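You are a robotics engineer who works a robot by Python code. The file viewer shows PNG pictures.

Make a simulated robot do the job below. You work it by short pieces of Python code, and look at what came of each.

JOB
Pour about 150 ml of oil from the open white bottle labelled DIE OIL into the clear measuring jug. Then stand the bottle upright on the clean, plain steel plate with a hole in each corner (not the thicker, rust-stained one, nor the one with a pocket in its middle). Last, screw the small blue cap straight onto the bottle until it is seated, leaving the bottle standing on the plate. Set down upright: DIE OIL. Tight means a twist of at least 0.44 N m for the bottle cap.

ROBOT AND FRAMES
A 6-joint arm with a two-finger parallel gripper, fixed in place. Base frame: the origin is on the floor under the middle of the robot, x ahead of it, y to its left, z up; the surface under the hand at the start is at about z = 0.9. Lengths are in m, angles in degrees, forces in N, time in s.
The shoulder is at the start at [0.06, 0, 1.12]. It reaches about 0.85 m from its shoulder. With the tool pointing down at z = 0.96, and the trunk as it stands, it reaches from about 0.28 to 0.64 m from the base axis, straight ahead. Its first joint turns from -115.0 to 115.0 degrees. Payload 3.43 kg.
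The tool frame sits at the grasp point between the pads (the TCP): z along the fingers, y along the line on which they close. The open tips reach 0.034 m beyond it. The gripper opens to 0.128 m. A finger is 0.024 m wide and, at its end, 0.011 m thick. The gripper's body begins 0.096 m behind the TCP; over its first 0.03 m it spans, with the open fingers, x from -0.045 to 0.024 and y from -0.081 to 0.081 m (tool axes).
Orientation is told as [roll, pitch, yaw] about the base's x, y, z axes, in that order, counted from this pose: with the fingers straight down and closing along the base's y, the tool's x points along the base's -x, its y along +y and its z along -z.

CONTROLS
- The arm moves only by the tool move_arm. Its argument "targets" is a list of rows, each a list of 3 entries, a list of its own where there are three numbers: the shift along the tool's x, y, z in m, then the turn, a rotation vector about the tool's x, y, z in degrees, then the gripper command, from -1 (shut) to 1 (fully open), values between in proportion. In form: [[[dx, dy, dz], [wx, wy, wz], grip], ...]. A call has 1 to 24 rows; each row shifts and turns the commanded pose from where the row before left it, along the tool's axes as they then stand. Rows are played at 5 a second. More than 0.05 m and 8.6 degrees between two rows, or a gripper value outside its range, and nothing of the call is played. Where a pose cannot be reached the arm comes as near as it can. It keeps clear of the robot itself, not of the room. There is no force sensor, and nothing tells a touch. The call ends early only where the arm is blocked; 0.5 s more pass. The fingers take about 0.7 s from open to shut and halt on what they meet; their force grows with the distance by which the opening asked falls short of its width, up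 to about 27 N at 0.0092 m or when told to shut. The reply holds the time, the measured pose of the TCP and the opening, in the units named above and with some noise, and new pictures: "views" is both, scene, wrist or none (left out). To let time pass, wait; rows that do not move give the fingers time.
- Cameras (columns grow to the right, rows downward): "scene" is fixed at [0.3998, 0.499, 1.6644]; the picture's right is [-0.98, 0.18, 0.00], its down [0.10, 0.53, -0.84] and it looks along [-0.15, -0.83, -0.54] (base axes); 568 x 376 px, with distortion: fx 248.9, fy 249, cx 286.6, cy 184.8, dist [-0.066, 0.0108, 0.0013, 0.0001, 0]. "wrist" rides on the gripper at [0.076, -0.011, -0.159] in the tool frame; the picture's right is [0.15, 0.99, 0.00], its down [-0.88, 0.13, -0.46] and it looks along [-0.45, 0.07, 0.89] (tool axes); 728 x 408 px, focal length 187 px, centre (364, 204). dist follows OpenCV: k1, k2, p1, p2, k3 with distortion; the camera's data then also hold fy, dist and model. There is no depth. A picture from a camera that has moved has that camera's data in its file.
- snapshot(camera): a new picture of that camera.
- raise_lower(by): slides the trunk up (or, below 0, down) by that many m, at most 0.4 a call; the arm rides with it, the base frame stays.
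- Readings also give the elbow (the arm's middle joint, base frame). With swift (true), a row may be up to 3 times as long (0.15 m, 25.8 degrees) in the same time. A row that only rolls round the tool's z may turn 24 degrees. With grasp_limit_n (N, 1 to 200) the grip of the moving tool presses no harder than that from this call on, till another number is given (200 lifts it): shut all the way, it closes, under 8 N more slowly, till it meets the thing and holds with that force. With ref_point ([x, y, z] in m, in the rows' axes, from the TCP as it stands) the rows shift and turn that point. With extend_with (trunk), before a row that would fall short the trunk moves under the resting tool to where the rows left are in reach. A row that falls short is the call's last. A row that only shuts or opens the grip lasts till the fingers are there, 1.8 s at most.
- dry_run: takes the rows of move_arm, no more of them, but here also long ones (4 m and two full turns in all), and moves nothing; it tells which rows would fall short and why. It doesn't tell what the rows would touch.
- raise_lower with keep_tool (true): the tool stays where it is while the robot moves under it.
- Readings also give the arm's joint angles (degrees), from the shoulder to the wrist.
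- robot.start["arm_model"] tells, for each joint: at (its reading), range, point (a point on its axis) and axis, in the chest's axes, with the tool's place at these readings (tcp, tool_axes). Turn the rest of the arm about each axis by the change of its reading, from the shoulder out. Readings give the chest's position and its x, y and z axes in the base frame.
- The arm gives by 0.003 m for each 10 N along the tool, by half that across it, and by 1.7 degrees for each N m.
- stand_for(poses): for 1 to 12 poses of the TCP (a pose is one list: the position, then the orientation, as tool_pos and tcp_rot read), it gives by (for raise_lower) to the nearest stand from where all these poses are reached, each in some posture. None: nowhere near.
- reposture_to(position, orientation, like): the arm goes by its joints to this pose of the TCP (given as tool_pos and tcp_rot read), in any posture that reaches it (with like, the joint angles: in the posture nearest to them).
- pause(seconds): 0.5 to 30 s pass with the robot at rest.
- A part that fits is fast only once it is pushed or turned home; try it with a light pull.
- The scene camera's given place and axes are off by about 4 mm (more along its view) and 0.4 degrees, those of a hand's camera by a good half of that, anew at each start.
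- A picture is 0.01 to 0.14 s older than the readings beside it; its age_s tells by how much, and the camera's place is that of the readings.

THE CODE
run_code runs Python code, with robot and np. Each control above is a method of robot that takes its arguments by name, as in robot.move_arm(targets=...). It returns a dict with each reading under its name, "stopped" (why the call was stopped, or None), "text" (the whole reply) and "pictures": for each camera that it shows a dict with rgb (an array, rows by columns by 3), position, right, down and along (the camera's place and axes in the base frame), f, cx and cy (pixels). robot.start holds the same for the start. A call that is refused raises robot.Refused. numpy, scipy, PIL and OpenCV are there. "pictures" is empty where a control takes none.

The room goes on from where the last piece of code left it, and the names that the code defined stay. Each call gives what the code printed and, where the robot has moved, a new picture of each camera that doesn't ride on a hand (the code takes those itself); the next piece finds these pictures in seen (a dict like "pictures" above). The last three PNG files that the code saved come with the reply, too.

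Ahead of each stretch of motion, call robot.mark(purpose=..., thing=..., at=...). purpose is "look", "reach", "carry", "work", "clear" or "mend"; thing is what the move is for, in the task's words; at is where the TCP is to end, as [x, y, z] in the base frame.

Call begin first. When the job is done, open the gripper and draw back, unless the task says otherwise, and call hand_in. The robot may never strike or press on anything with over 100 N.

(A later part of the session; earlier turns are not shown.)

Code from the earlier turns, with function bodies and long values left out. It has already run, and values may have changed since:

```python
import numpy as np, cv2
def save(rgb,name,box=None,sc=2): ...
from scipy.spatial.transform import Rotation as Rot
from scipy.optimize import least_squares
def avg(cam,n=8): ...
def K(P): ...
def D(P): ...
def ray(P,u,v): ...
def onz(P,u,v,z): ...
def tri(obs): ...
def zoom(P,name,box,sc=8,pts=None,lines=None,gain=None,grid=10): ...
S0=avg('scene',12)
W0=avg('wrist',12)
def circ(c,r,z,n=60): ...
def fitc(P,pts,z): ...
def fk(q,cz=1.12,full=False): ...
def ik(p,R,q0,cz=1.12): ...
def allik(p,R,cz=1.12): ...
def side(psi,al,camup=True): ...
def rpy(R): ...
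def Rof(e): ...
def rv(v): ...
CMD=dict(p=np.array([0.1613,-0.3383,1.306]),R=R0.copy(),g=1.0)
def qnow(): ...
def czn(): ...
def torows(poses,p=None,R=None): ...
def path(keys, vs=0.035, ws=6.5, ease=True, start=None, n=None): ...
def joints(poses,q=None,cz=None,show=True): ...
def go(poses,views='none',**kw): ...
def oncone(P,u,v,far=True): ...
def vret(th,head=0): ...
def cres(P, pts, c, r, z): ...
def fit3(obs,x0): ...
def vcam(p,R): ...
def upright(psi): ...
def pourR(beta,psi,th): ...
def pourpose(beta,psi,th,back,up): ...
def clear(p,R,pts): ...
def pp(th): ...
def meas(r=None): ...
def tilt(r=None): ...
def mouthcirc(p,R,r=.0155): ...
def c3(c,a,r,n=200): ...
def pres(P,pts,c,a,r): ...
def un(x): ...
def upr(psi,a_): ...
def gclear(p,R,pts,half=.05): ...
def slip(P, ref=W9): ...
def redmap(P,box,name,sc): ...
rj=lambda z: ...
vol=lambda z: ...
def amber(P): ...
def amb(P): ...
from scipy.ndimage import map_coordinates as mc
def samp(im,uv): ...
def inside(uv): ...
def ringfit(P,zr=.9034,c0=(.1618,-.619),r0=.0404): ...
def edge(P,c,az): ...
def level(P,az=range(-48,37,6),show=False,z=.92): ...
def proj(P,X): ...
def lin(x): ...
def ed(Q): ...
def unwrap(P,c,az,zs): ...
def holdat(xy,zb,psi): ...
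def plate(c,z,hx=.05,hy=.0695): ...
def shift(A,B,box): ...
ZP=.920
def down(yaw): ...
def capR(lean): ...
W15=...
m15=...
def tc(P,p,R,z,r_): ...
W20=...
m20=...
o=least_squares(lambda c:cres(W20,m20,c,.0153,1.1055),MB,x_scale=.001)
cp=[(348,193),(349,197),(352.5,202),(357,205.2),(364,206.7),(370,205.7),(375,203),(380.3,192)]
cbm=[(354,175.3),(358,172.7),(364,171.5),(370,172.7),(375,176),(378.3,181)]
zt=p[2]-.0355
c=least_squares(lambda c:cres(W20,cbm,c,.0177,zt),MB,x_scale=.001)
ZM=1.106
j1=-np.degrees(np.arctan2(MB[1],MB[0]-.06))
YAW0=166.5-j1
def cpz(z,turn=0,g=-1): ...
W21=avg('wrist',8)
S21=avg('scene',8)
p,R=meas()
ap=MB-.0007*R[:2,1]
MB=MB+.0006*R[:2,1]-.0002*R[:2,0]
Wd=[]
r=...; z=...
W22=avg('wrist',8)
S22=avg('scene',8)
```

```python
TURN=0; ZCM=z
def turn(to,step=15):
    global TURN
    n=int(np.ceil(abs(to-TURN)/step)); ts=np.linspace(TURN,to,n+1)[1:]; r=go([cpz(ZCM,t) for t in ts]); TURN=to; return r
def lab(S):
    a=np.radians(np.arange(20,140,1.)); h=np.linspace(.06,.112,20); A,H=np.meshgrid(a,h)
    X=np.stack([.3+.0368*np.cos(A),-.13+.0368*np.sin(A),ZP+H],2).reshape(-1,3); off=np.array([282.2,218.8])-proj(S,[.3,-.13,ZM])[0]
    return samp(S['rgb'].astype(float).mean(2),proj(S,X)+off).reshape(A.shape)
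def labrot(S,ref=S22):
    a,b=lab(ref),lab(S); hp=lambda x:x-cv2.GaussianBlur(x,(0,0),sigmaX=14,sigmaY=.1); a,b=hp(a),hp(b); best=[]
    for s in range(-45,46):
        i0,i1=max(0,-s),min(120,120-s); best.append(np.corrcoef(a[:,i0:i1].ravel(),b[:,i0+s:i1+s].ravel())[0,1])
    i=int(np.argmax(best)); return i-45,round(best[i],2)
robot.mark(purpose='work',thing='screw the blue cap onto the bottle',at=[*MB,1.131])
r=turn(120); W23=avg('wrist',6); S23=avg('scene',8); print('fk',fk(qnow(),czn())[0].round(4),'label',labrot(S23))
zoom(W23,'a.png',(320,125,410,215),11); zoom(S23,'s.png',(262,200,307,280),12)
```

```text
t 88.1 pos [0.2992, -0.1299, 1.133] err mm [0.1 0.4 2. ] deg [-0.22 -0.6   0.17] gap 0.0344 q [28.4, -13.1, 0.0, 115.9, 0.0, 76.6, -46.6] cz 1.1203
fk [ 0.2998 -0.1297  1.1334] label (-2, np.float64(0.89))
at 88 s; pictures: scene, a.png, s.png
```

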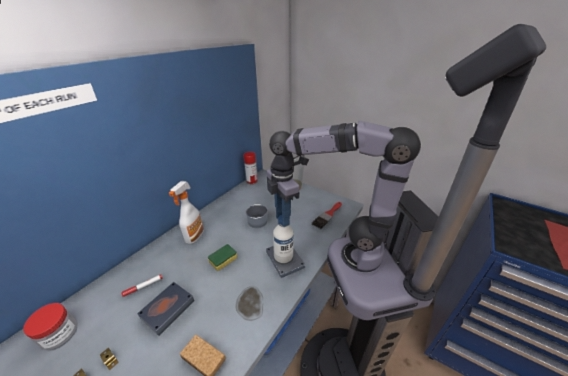

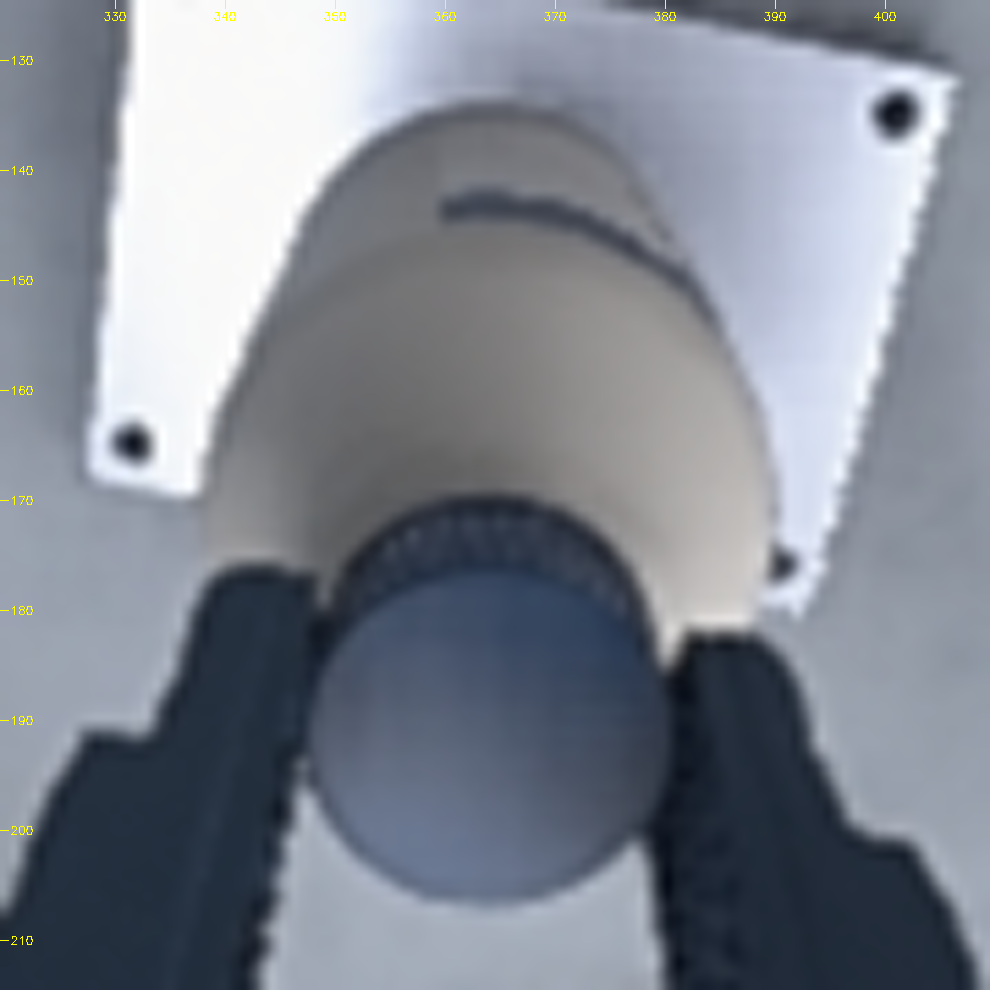

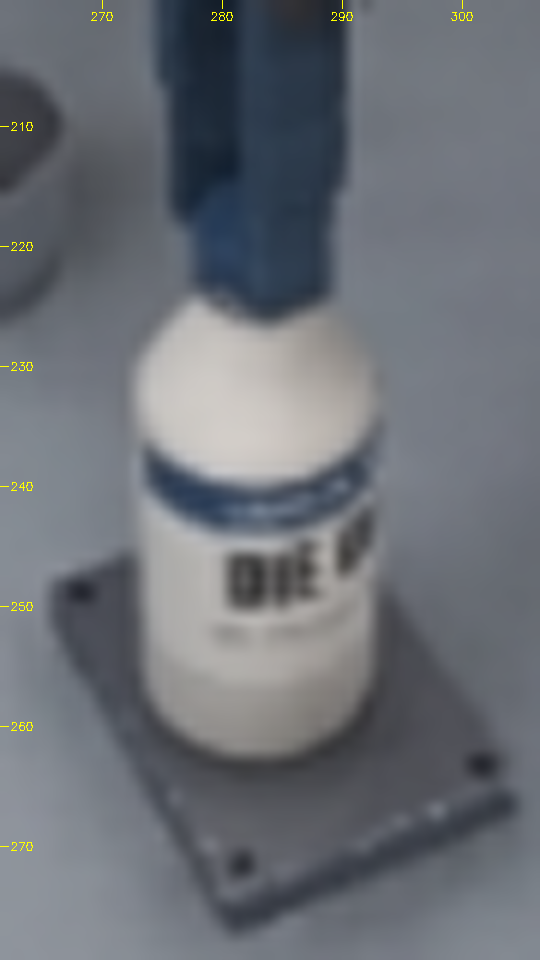

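```python
def state(r,S=None):
    S=S or avg('scene',5); p,R=meas(r); q=qnow(); yaw=np.degrees(Rot.from_matrix(R@CMD['R'].T).as_rotvec())[2]
    pf,Rf_=fk(q,czn()); yawq=np.degrees(Rot.from_matrix(Rf_@CMD['R'].T).as_rotvec())[2]
    L=labrot(S); print('   turn',TURN,'z',p[2],'zfk',pf[2].round(4),'press mm',round((p[2]-ZCM)*1000,1),'yaw lag',round(yaw,2),round(yawq,2),'label',L); return yaw,L,S
def stage(to,z,step=15):
    global TURN,ZCM
    rows=[cpz(z,TURN+6)]; n=int(np.ceil((to-TURN-6)/step)); rows+=[cpz(z,t) for t in np.linspace(TURN+6,to,n+1)[1:]]
    ZCM=z; TURN=to; return go(rows)
l0=-2
for to,z in [(210,1.1285),(270,1.1275),(331,1.1265)]:
    r=stage(to,z); yaw,L,S24=state(r)
    if abs(L[0]-l0)>8 or L[1]<.6 or yaw>.6: break
    l0=L[0]
W24=avg('wrist',6); zoom(W24,'a.png',(320,125,410,215),11); zoom(S24,'s.png',(262,200,307,280),12)
```

```text
t 89.9 pos [0.3001, -0.1297, 1.1326] err mm [1.  0.6 4.1] deg [-0.89 -0.18  0.17] gap 0.0344 q [27.8, -13.0, 0.0, 115.9, -0.8, 76.5, 44.3] cz 1.1203
   turn 210 z 1.1326 zfk 1.133 press mm 4.1 yaw lag 0.17 0.07 label (-4, np.float64(0.87))
t 91.4 pos [0.298, -0.1283, 1.1321] err mm [-1.1  2.   4.6] deg [ 0.22 -0.2   0.27] gap 0.0344 q [28.6, -12.8, 0.0, 115.9, 0.2, 76.9, 103.1] cz 1.1189
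   turn 270 z 1.1321 zfk 1.1306 press mm 4.6 yaw lag 0.27 0.24 label (-20, np.float64(0.76))
at 91 s; pictures: scene, a.png, s.png
```

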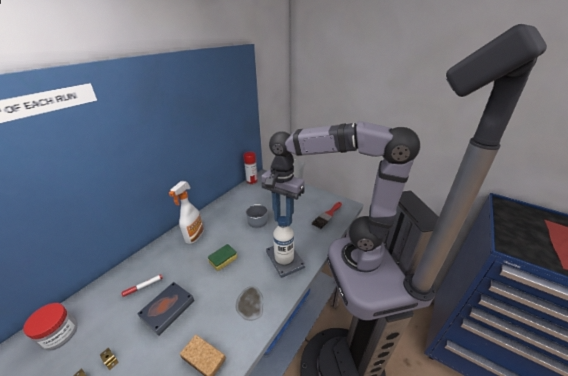

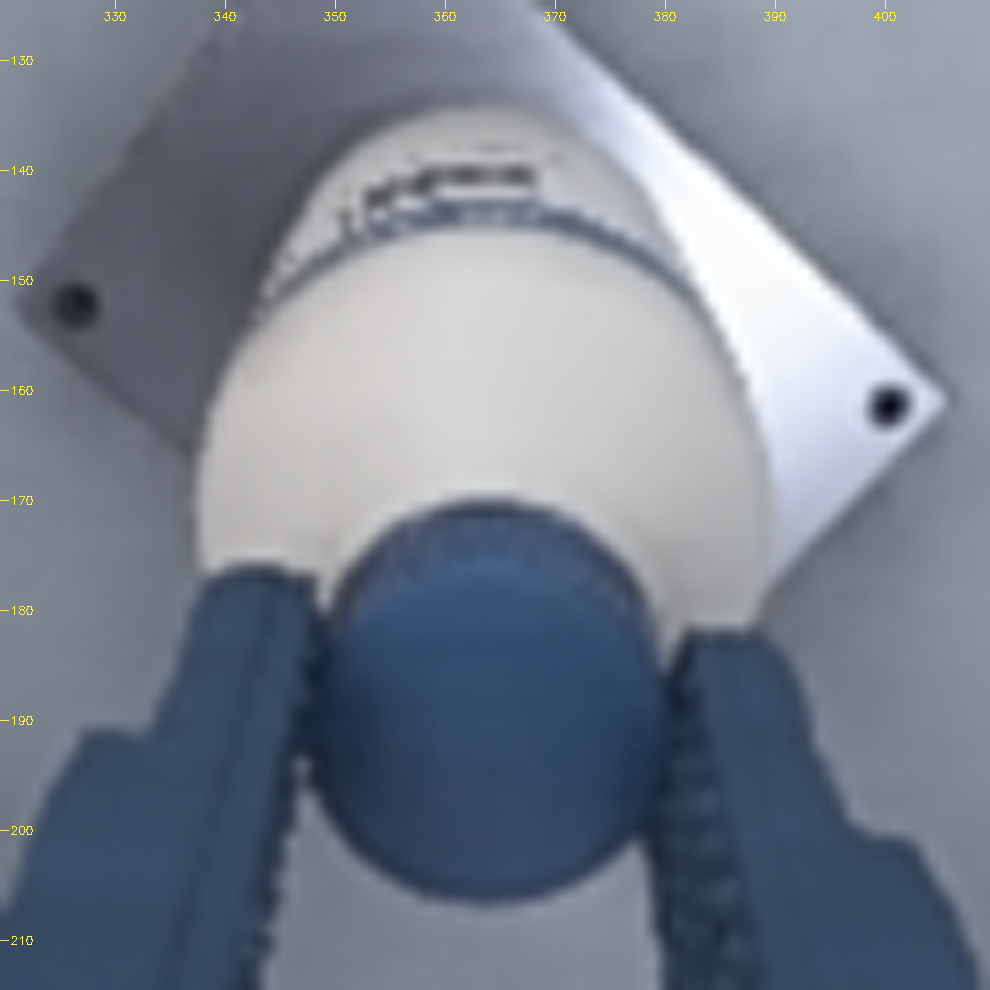

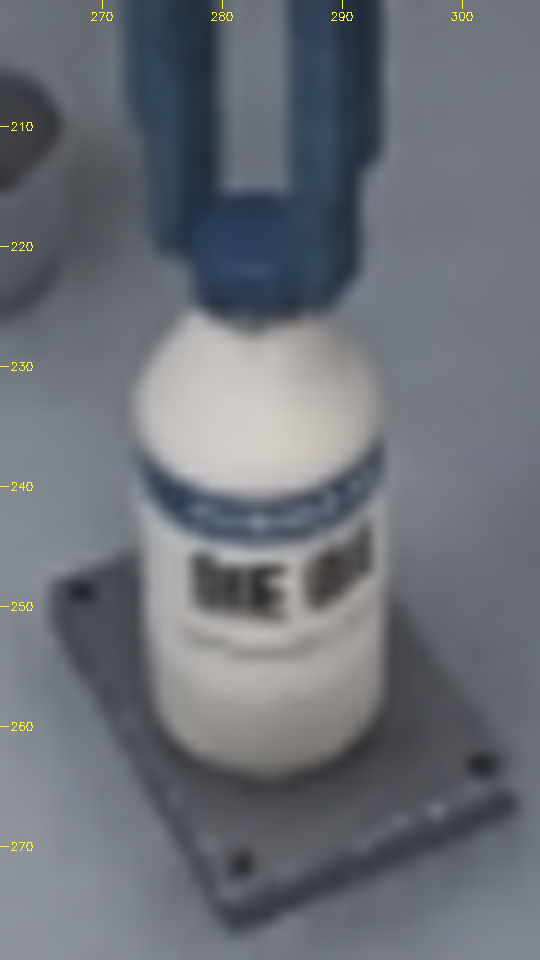

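```python
Wprev=W24; Sprev=S24
r=go([cpz(1.126,TURN),cpz(1.1245,TURN)]); ZCM=1.1245; yaw,L,S25=state(r); W25=avg('wrist',6)
print('cap in hand',shift(W24,W25,(345,195,382,212)))
for to in (290,310,331):
    r=turn(to,step=7); yaw,L,S26=state(r); W26=avg('wrist',6); print('   step label',labrot(S26,Sprev),'cap in hand',shift(W24,W26,(345,195,382,212))); Sprev=S26
    if yaw>.9 or abs(L[0]+20)>15: break
zoom(W26,'a.png',(320,125,410,215),11); zoom(S26,'s.png',(262,200,307,280),12)
```

```text
t 92.0 pos [0.2982, -0.1284, 1.1321] err mm [-0.9  1.9  7.6] deg [ 0.22 -0.2   0.27] gap 0.0344 q [28.6, -12.5, 0.0, 115.8, 0.2, 76.9, 103.2] cz 1.1204
   turn 270 z 1.1321 zfk 1.1312 press mm 7.6 yaw lag 0.27 0.14 label (-20, np.float64(0.76))
cap in hand [-0.   -0.03]
t 93.0 pos [0.3009, -0.1304, 1.1314] err mm [ 1.8 -0.1  6.9] deg [-0.08 -0.49  0.27] gap 0.0344 q [28.5, -12.8, 0.0, 115.9, 0.1, 76.4, 123.1] cz 1.1202
   turn 290 z 1.1314 zfk 1.1319 press mm 6.9 yaw lag 0.27 0.36 label (-40, np.float64(0.79))
   step label (-21, np.float64(0.79)) cap in hand [ 0.08 -0.05]
at 93 s; pictures: scene, a.png, s.png
```

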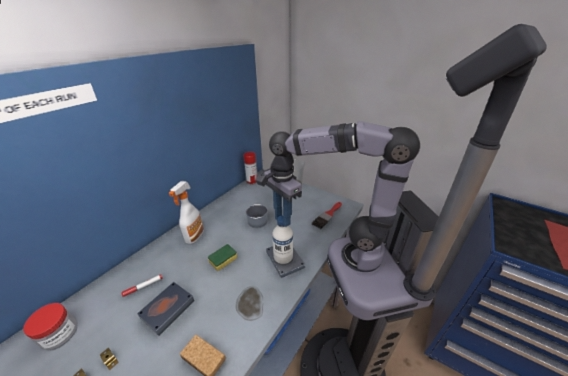

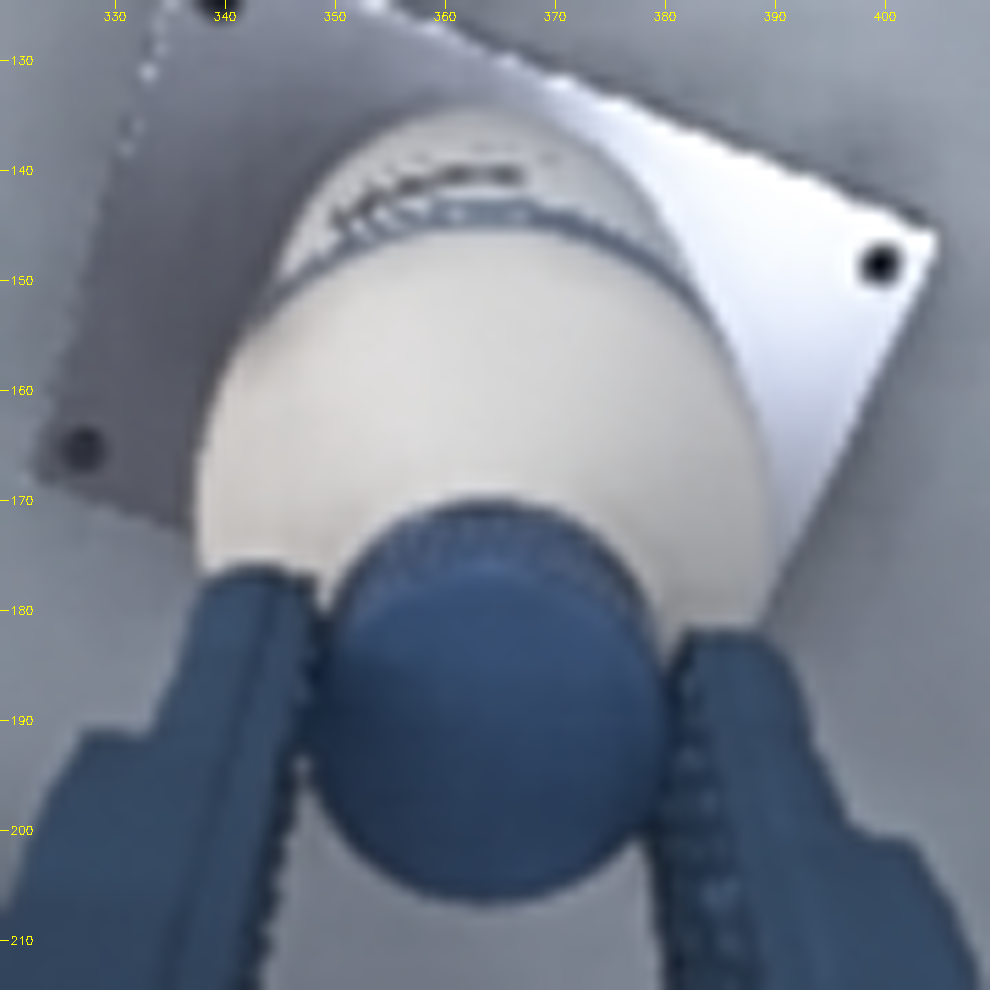

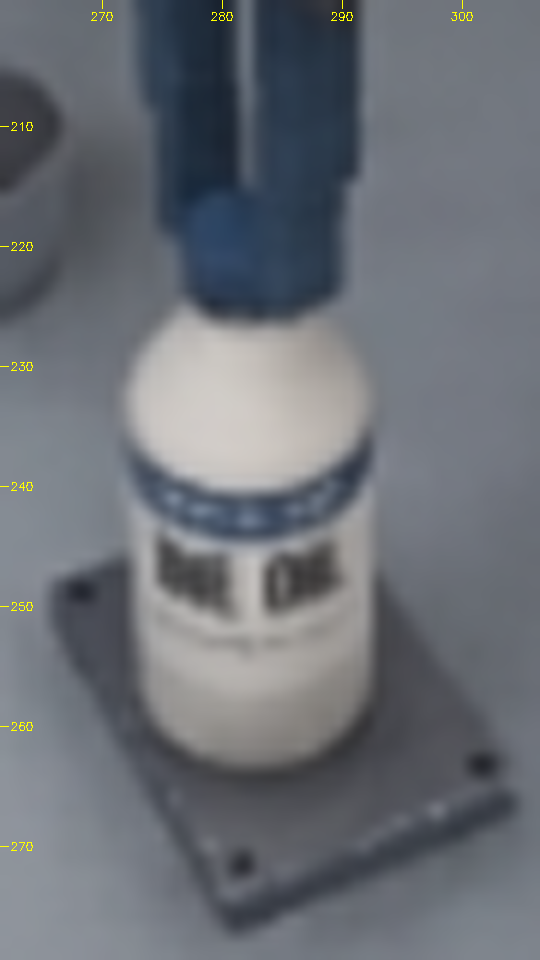

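```python
def camR(P): return np.stack([P['right'],P['down'],P['along']],1)
# camera mount from several free poses
Ms=[Rof(rr['tcp_rot']).T@camR(P) for rr,P in [(robot.start,W0)]]
CR=Rot.from_matrix(Ms[0]).as_matrix()
def lagc(P,turn): return np.degrees(Rot.from_matrix(camR(P)@CR.T@down(YAW0-turn).T).as_rotvec()).round(2)
for n,P,t in [('21',W21,0),('22',W22,0),('23',W23,120),('24',W24,270),('25',W25,270),('26',W26,290)]: print(n,lagc(P,t),P['position'].round(4))
for i in range(4):
    P=robot.snapshot(camera='wrist')['pictures']['wrist']; print(lagc(P,290))
def wlab(P):
    a=np.radians(np.arange(-60,60,.5)); h=np.linspace(.055,.112,24); A,H=np.meshgrid(a,h)
    T=np.stack([.0368*np.cos(A),.0368*np.sin(A)-.0008,1.1318-ZP-H],2).reshape(-1,3)
    C=vcam(np.zeros(3),np.eye(3)); return mc(P['rgb'].astype(float).mean(2),proj(C,T).T[::-1],order=3).reshape(A.shape)
save(np.vstack([np.dstack([wlab(P)[::-1]]*3) for P in (W24,W25,W26)]).clip(0,255).astype(np.uint8),'a.png',sc=5)
for P in (W25,W26): print('label',shift(W24,P,(347,137,372,147)),'base',shift(W24,P,(352,130,376,138)))
```

```text
21 [-0.21 -0.19 -0.03] [ 0.3642 -0.1725  1.3059]
22 [-0.2  -0.25 -0.07] [ 0.3637 -0.1737  1.2949]
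23 [-0.28 -0.53  0.16] [ 0.2295 -0.1644  1.2928]
24 [ 0.1  -0.16  0.17] [ 0.3411 -0.0663  1.2923]
25 [ 0.1  -0.15  0.1 ] [ 0.3415 -0.0664  1.2923]
26 [-0.2  -0.51  0.27] [ 0.3606 -0.0832  1.2912]
[-0.2  -0.51  0.27]
[-0.2  -0.51  0.27]
[-0.2  -0.51  0.27]
[-0.2  -0.51  0.27]
label [-0.22  0.14] base [-0.26  0.02]
label [-0.62  0.06] base [-1.97  1.24]
at 93 s; pictures: a.png
```

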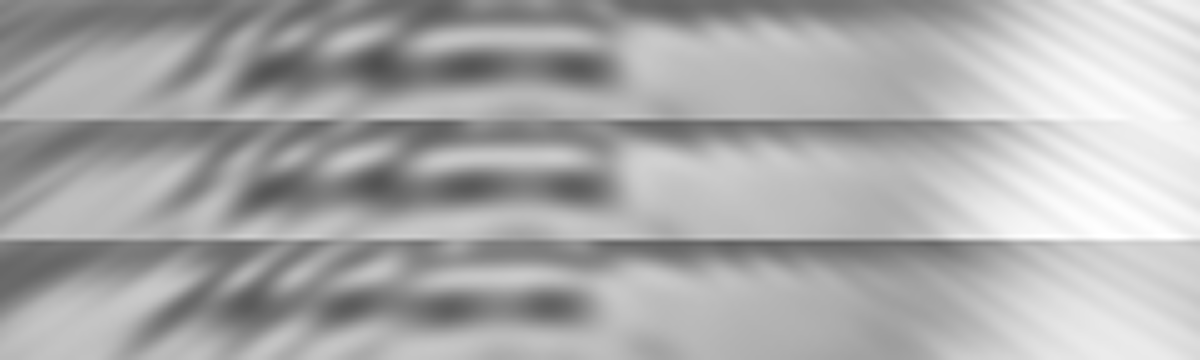

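```python
def labpos(P,ref=W26):
    a,b=wlab(ref)[2:13,30:140],wlab(P)[2:13]; M=cv2.matchTemplate(b.astype(np.float32),a.astype(np.float32),cv2.TM_CCOEFF_NORMED)[0]; i=M.argmax(); return (i-30)*.5,round(float(M[i]),2)
def tight(z,steps):
    global TURN,ZCM
    rows=[cpz((z+ZCM)/2,TURN),cpz(z,TURN)] if z!=ZCM else []
    for s in steps: TURN+=s; rows.append(cpz(z,TURN))
    ZCM=z; r=go(rows); W=avg('wrist',6); S=avg('scene',5); state(r,S)
    print('   lagc',lagc(W,TURN),'cap in hand',shift(W24,W,(352,196,376,210)),'label in hand',labpos(W)); return W,S
W27,S27=tight(1.122,[2,2,1.5,1,.5,.3])
zoom(W27,'a.png',(320,125,410,215),11); zoom(S27,'s.png',(262,200,307,280),12)
```

```text
t 94.8 pos [0.2985, -0.1305, 1.1322] err mm [-0.6 -0.2 10.2] deg [-0.36 -0.46  0.57] gap 0.0344 q [28.4, -12.8, 0.0, 116.1, -0.2, 76.3, 130.4] cz 1.1203
   turn 297.3 z 1.1322 zfk 1.1309 press mm 10.2 yaw lag 0.57 0.53 label (-44, np.float64(0.68))
   lagc [-0.37 -0.5   0.63] cap in hand [ 0.39 -0.14] label in hand (np.float64(-1.0), 0.93)
at 95 s; pictures: scene, a.png, s.png
```

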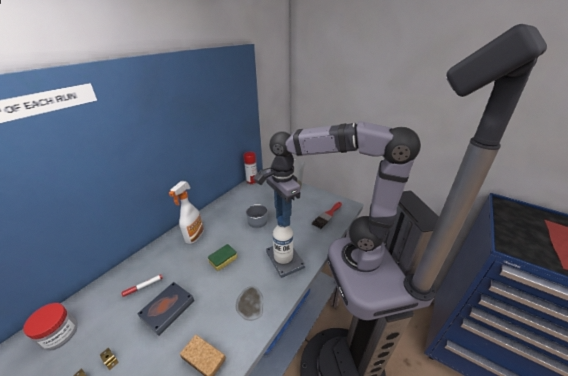

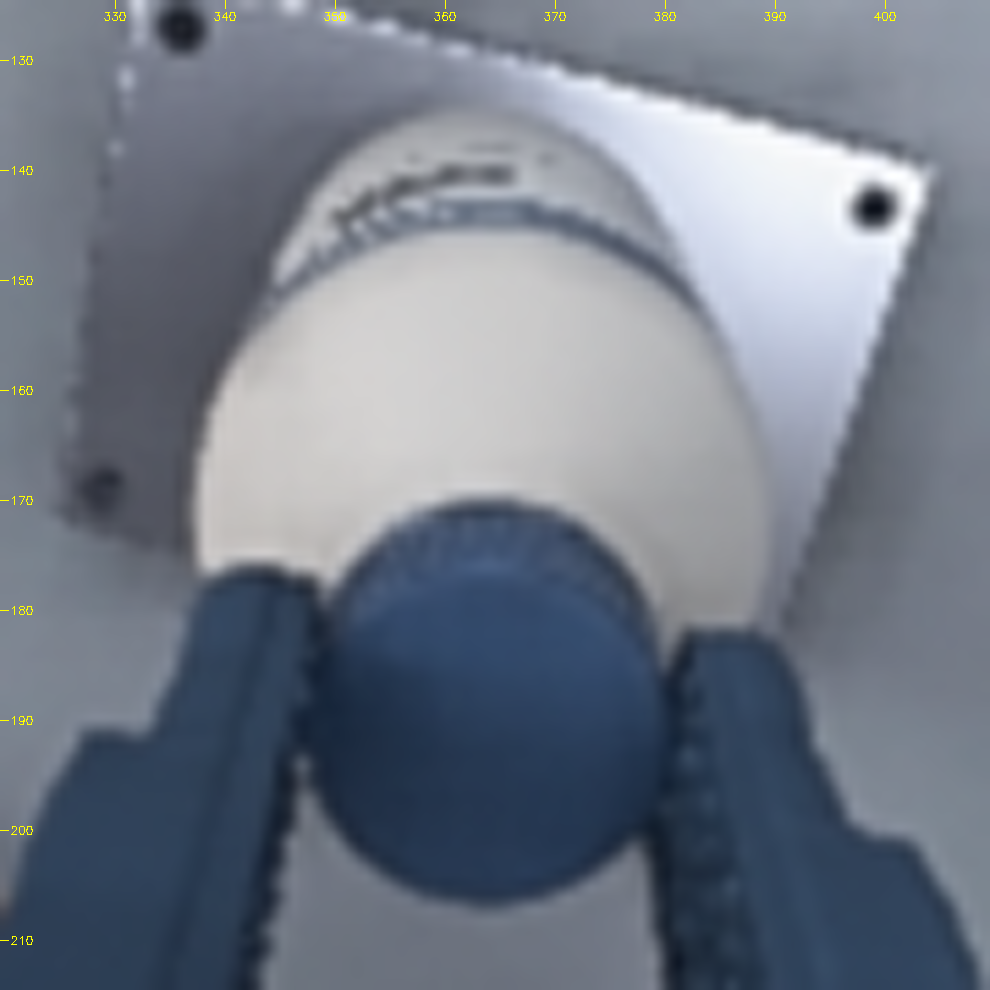

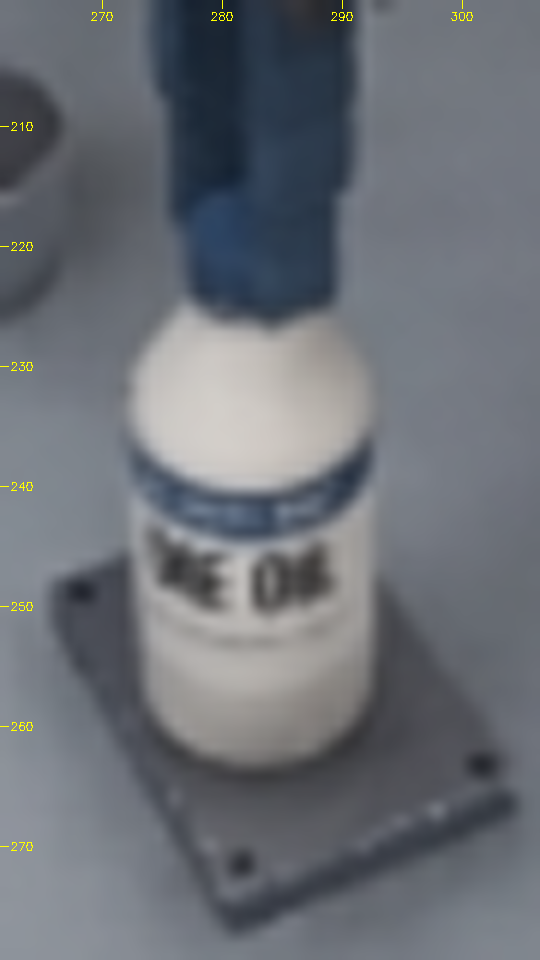

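```python
W28,S28=tight(1.1178,[2,2,2,1.5,1,.5,.3])
zoom(W28,'a.png',(320,125,410,215),11); zoom(S28,'s.png',(262,200,307,280),12)
```

```text
t 96.7 pos [0.2984, -0.1303, 1.1321] err mm [-0.7  0.  14.3] deg [-0.29 -0.57  0.97] gap 0.0344 q [28.5, -12.8, 0.0, 116.0, 0.0, 76.2, 139.1] cz 1.1203
   turn 306.6 z 1.1321 zfk 1.1315 press mm 14.3 yaw lag 0.97 0.98 label (5, np.float64(0.59))
   lagc [-0.42 -0.6   0.99] cap in hand [ 0.94 -0.14] label in hand (np.float64(-1.0), 0.82)
at 97 s; pictures: scene, a.png, s.png
```

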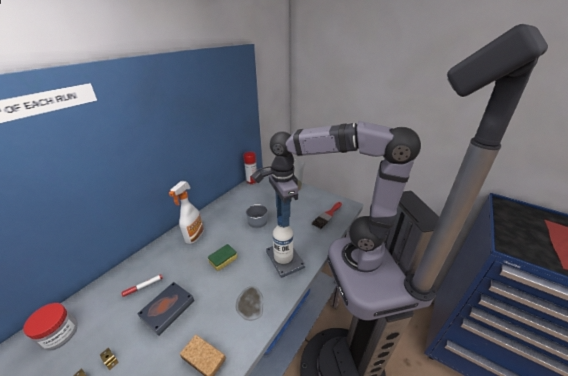

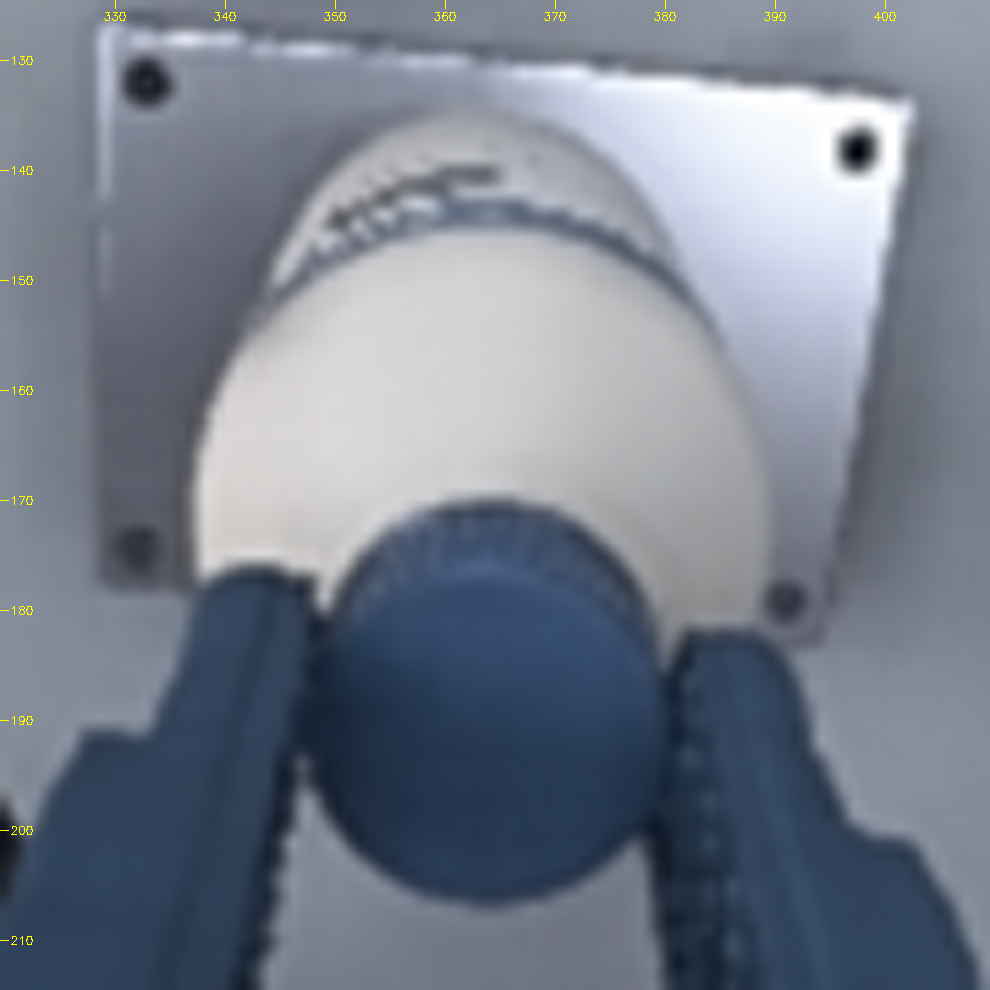

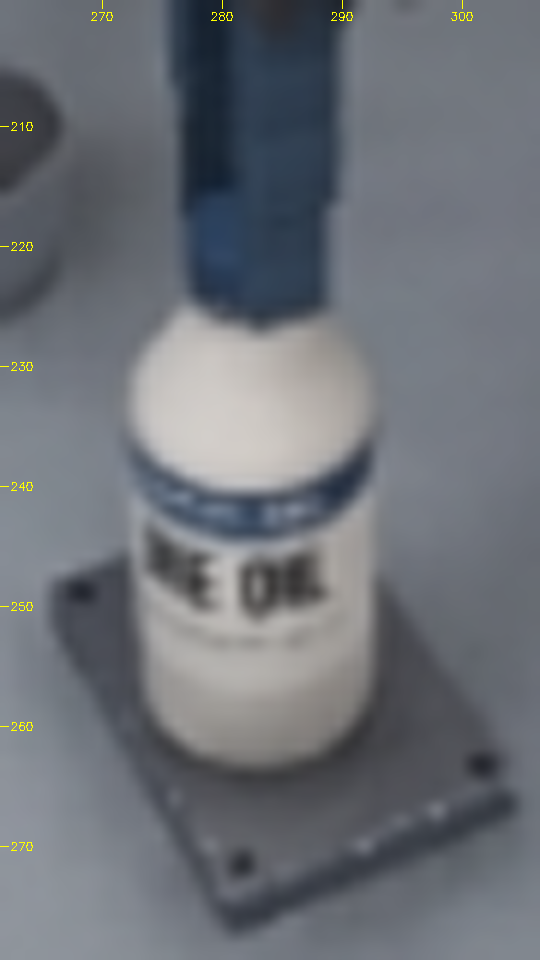

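```python
W29,S29=tight(1.1155,[2,2,1.5,1,.5,.3])
zoom(W29,'a.png',(320,125,410,215),11); zoom(S29,'s.png',(262,200,307,280),12)
save(np.vstack([np.dstack([wlab(P)[::-1]]*3) for P in (W25,W26,W27,W28,W29)]).clip(0,255).astype(np.uint8),'b.png',sc=5)
```

```text
t 98.5 pos [0.2988, -0.1301, 1.1319] err mm [-0.3  0.2 16.4] deg [-0.42 -1.04  0.77] gap 0.0346 q [28.5, -13.1, 0.0, 116.4, 0.1, 75.7, 146.6] cz 1.1208
   turn 313.90000000000003 z 1.1319 zfk 1.1313 press mm 16.4 yaw lag 0.77 0.76 label (-3, np.float64(0.64))
   lagc [-0.54 -1.01  0.79] cap in hand [ 0.94 -0.04] label in hand (np.float64(-7.0), 0.66)
at 98 s; pictures: scene, a.png, s.png, b.png
```

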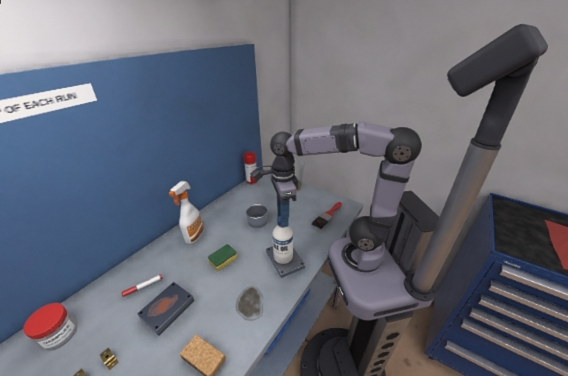

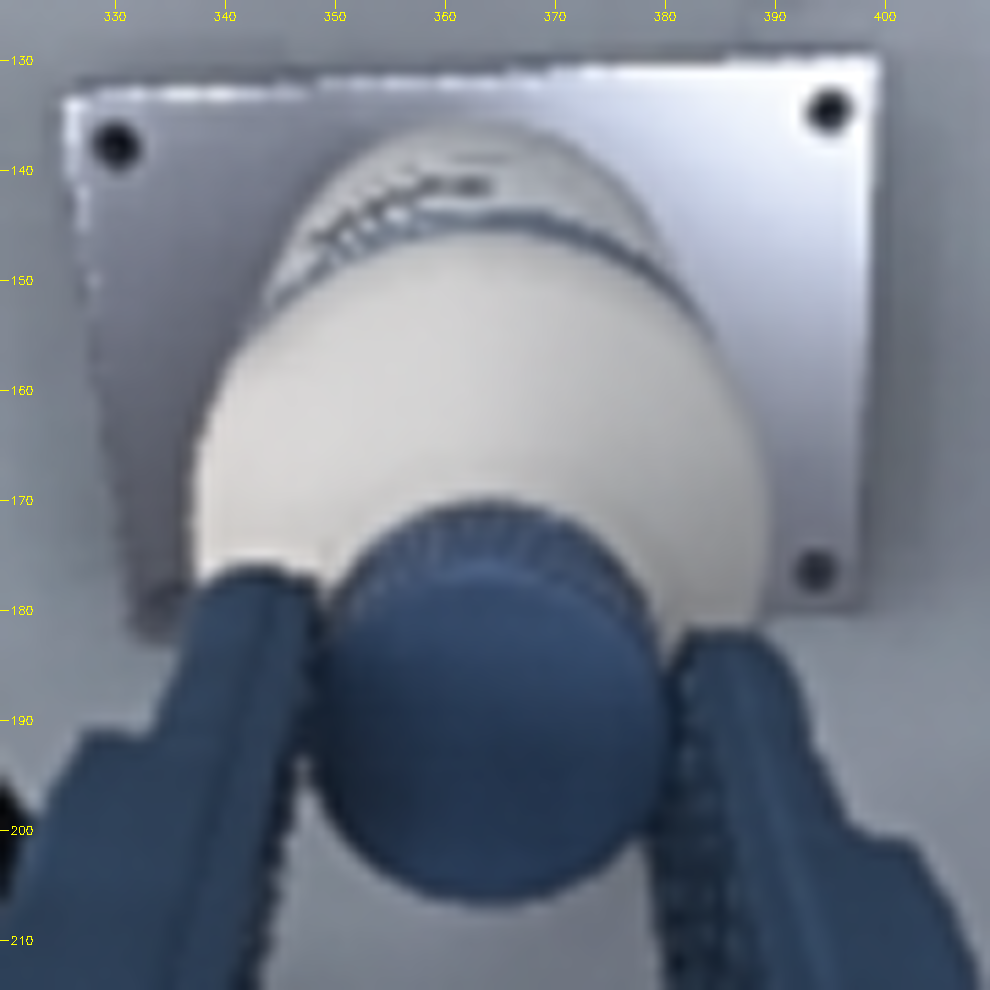

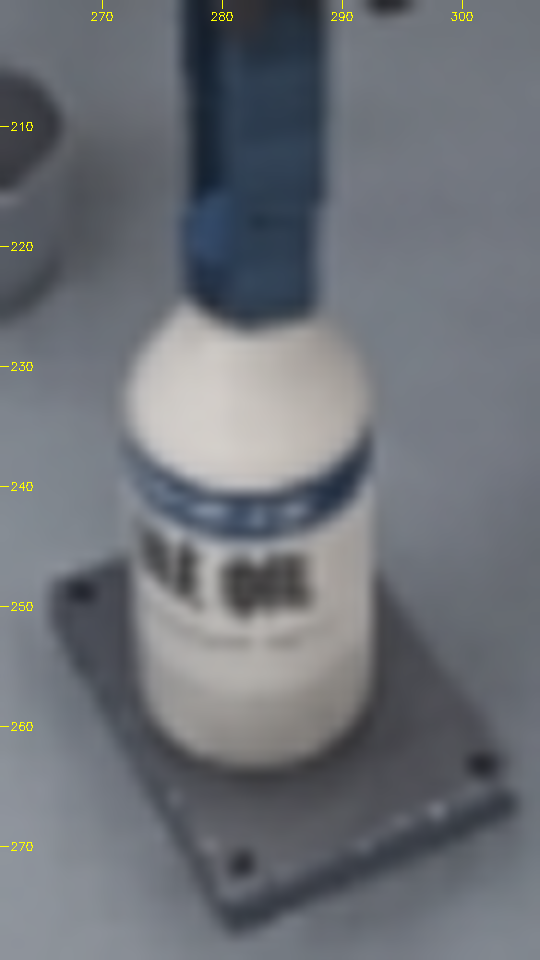

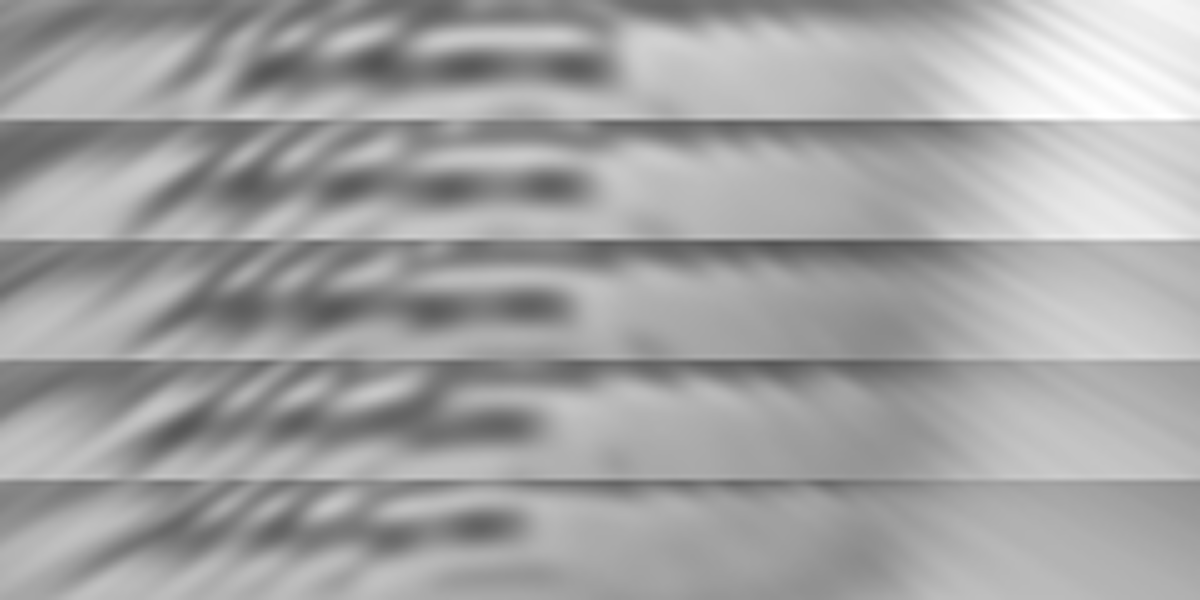

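```python
pe=np.array([.365,-.13,1.215]); Re=down(YAW0-TURN+.7); T_=TURN-.7
robot.mark(purpose='clear',thing='capped DIE OIL bottle',at=pe.tolist())
rows=[cpz(z,T_) for z in (1.120,1.125,1.129,1.1315)]+[cpz(1.1315,T_,.1),cpz(1.1315,T_,.1)]
rows+=path([(np.array([*MB,1.175]),Re,.6),(pe,Re,1.)],vs=.022,start=rows[-1])
t=robot.dry_run(targets=torows(rows))['text']; print(t)
if 'every row' in t:
    r=go(rows); W30=avg('wrist',8); S30=avg('scene',12)
    save(W30['rgb'],'w.png',sc=2); zoom(W30,'a.png',(325,140,405,240),10); zoom(S30,'s.png',(225,140,335,285),8)
```

```text
every row is in reach
t 101.7 pos [0.3648, -0.1308, 1.214] err mm [-0.2 -0.8 -1. ] deg [ 0.11 -0.09  0.07] gap 0.1257 q [23.2, -1.1, 0.0, 88.7, 0.1, 92.3, 151.8] cz 1.1189
at 102 s; pictures: scene, w.png, a.png, s.png
```

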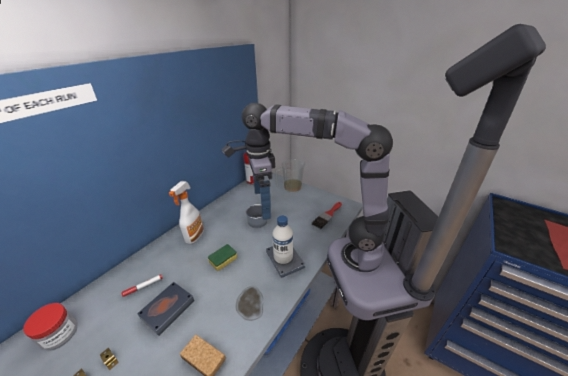

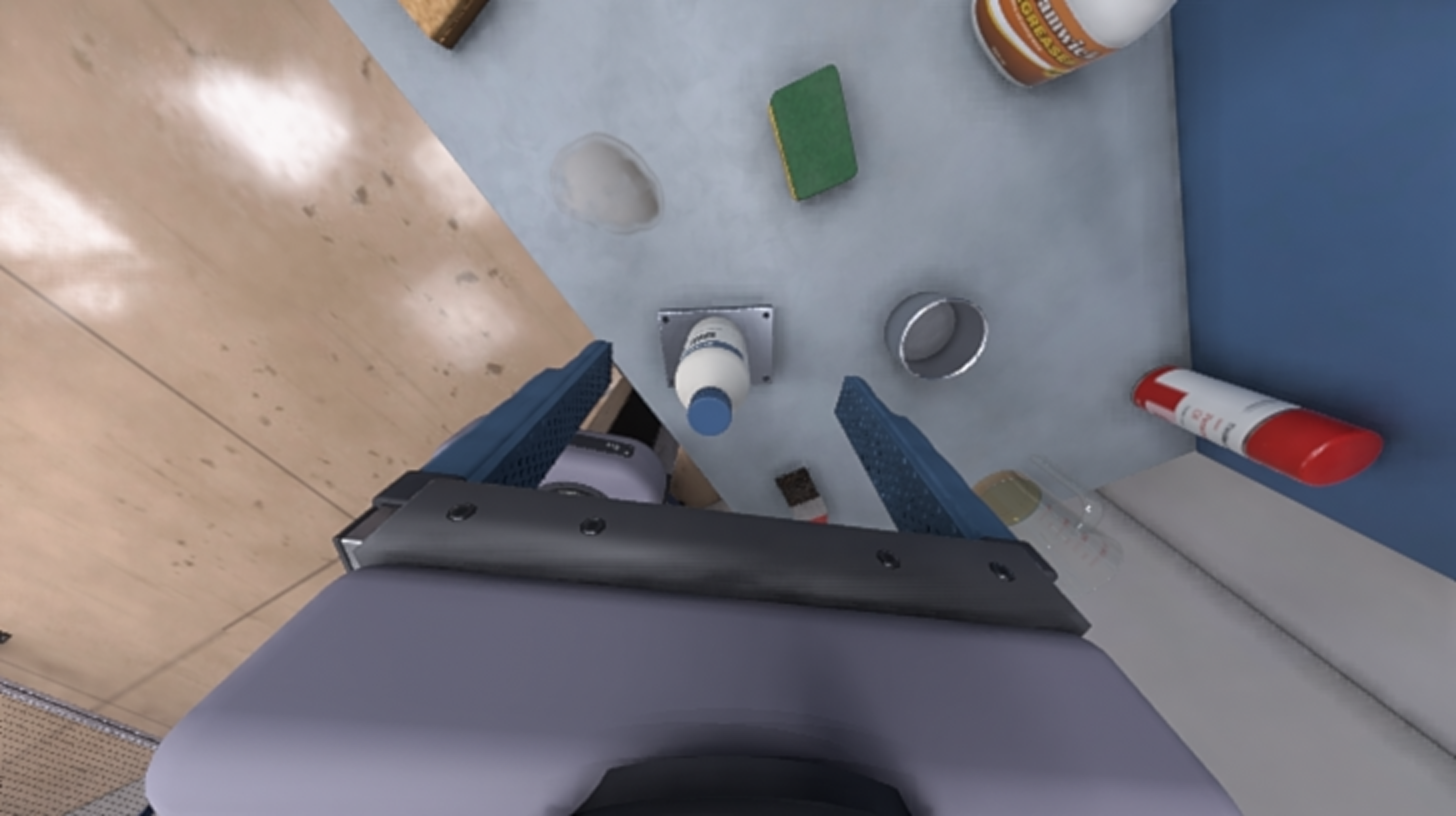

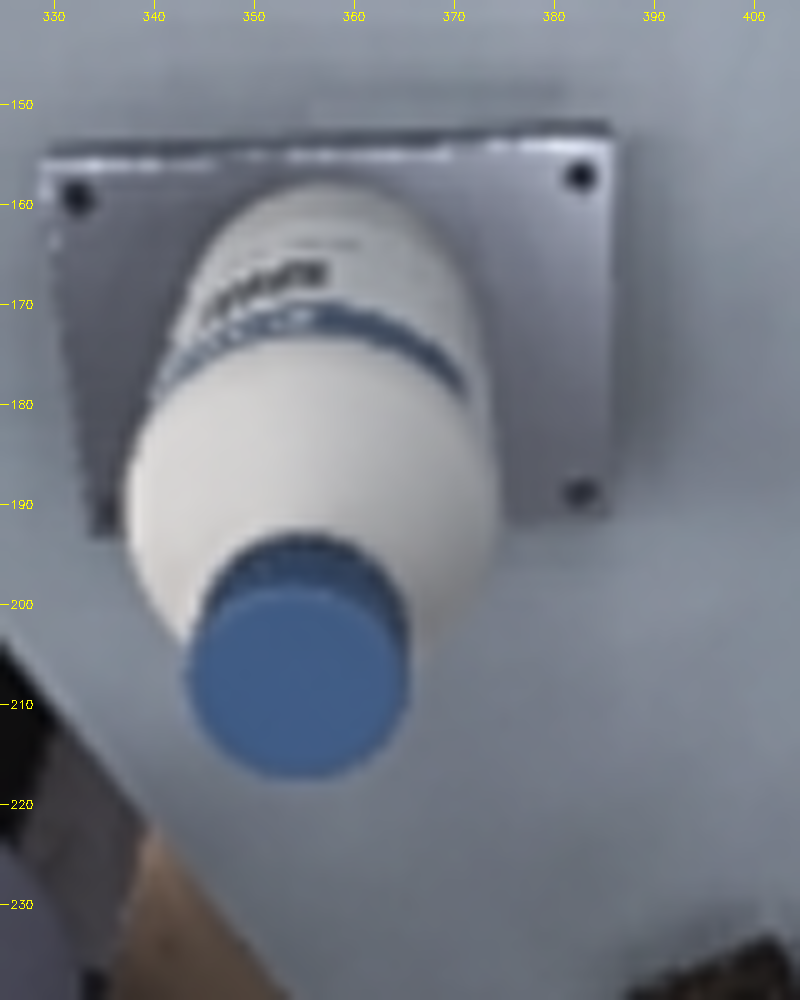

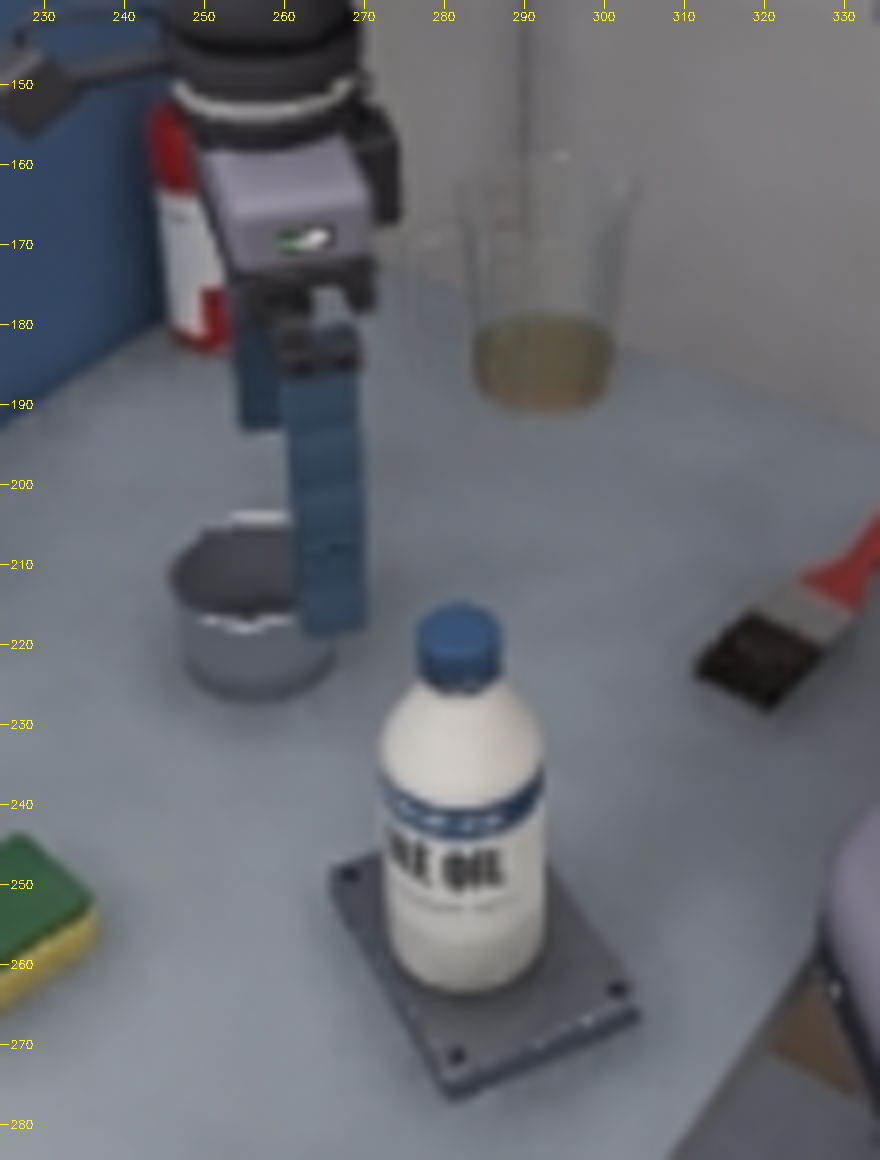

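```python
ct=[(343.3,207.5),(345,213),(349,216.5),(354.5,217.7),(360,216.3),(364,212.5),(365.7,207),(354.5,198.1),(349,199.5),(360.5,199.7)]
for z in (1.106,1.109,1.112): print('cap top',z,fitc(W30,ct,z))
sh=[(337,189),(337.5,193),(339,197.5),(374.7,189),(374.2,194),(372.5,198.5),(338,184),(373.8,184)]
print('shoulder',fitc(W30,sh,ZP+.122))
bs=[(346,164),(351,159.7),(357,158),(363,159.3),(368,163.5)]
o=least_squares(lambda c:cres(W30,bs,c,.0355,ZP+.003),[.3,-.13],x_scale=.001); print('base',o.x)
c=np.array([.3005,-.1298])
for nm,P,c_,pts,r_ in [('ring top',W15,c,[(382,107.5)],.0155),('ring mid',W15,c,[(382,109.4)],.0172),('rim',W15,c,[(385,88.7)],.0152)]:
    print(nm,least_squares(lambda z:cres(P,pts,c_,r_,z[0]),[1.1],x_scale=.001).x)
zoom(S30,'a.png',(272,210,294,232),36,gain=1); zoom(W30,'b.png',(338,186,372,222),24,gain=1)
save(np.hstack([S0['rgb'][130:376,0:360],S30['rgb'][130:376,0:360]]),'c.png',sc=2.4)
```

```text
cap top 1.106 (array([ 0.2957, -0.1313,  0.0181]), np.float64(0.0005))
cap top 1.109 (array([ 0.2973, -0.1311,  0.0179]), np.float64(0.0005))
cap top 1.112 (array([ 0.2989, -0.1309,  0.0177]), np.float64(0.0005))
shoulder (array([ 0.2998, -0.1303,  0.0364]), np.float64(0.0003))
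base [ 0.29824588 -0.12950239]
ring top [1.0911141]
ring mid [1.09038308]
rim [1.10616392]
at 102 s; pictures: a.png, b.png, c.png
```

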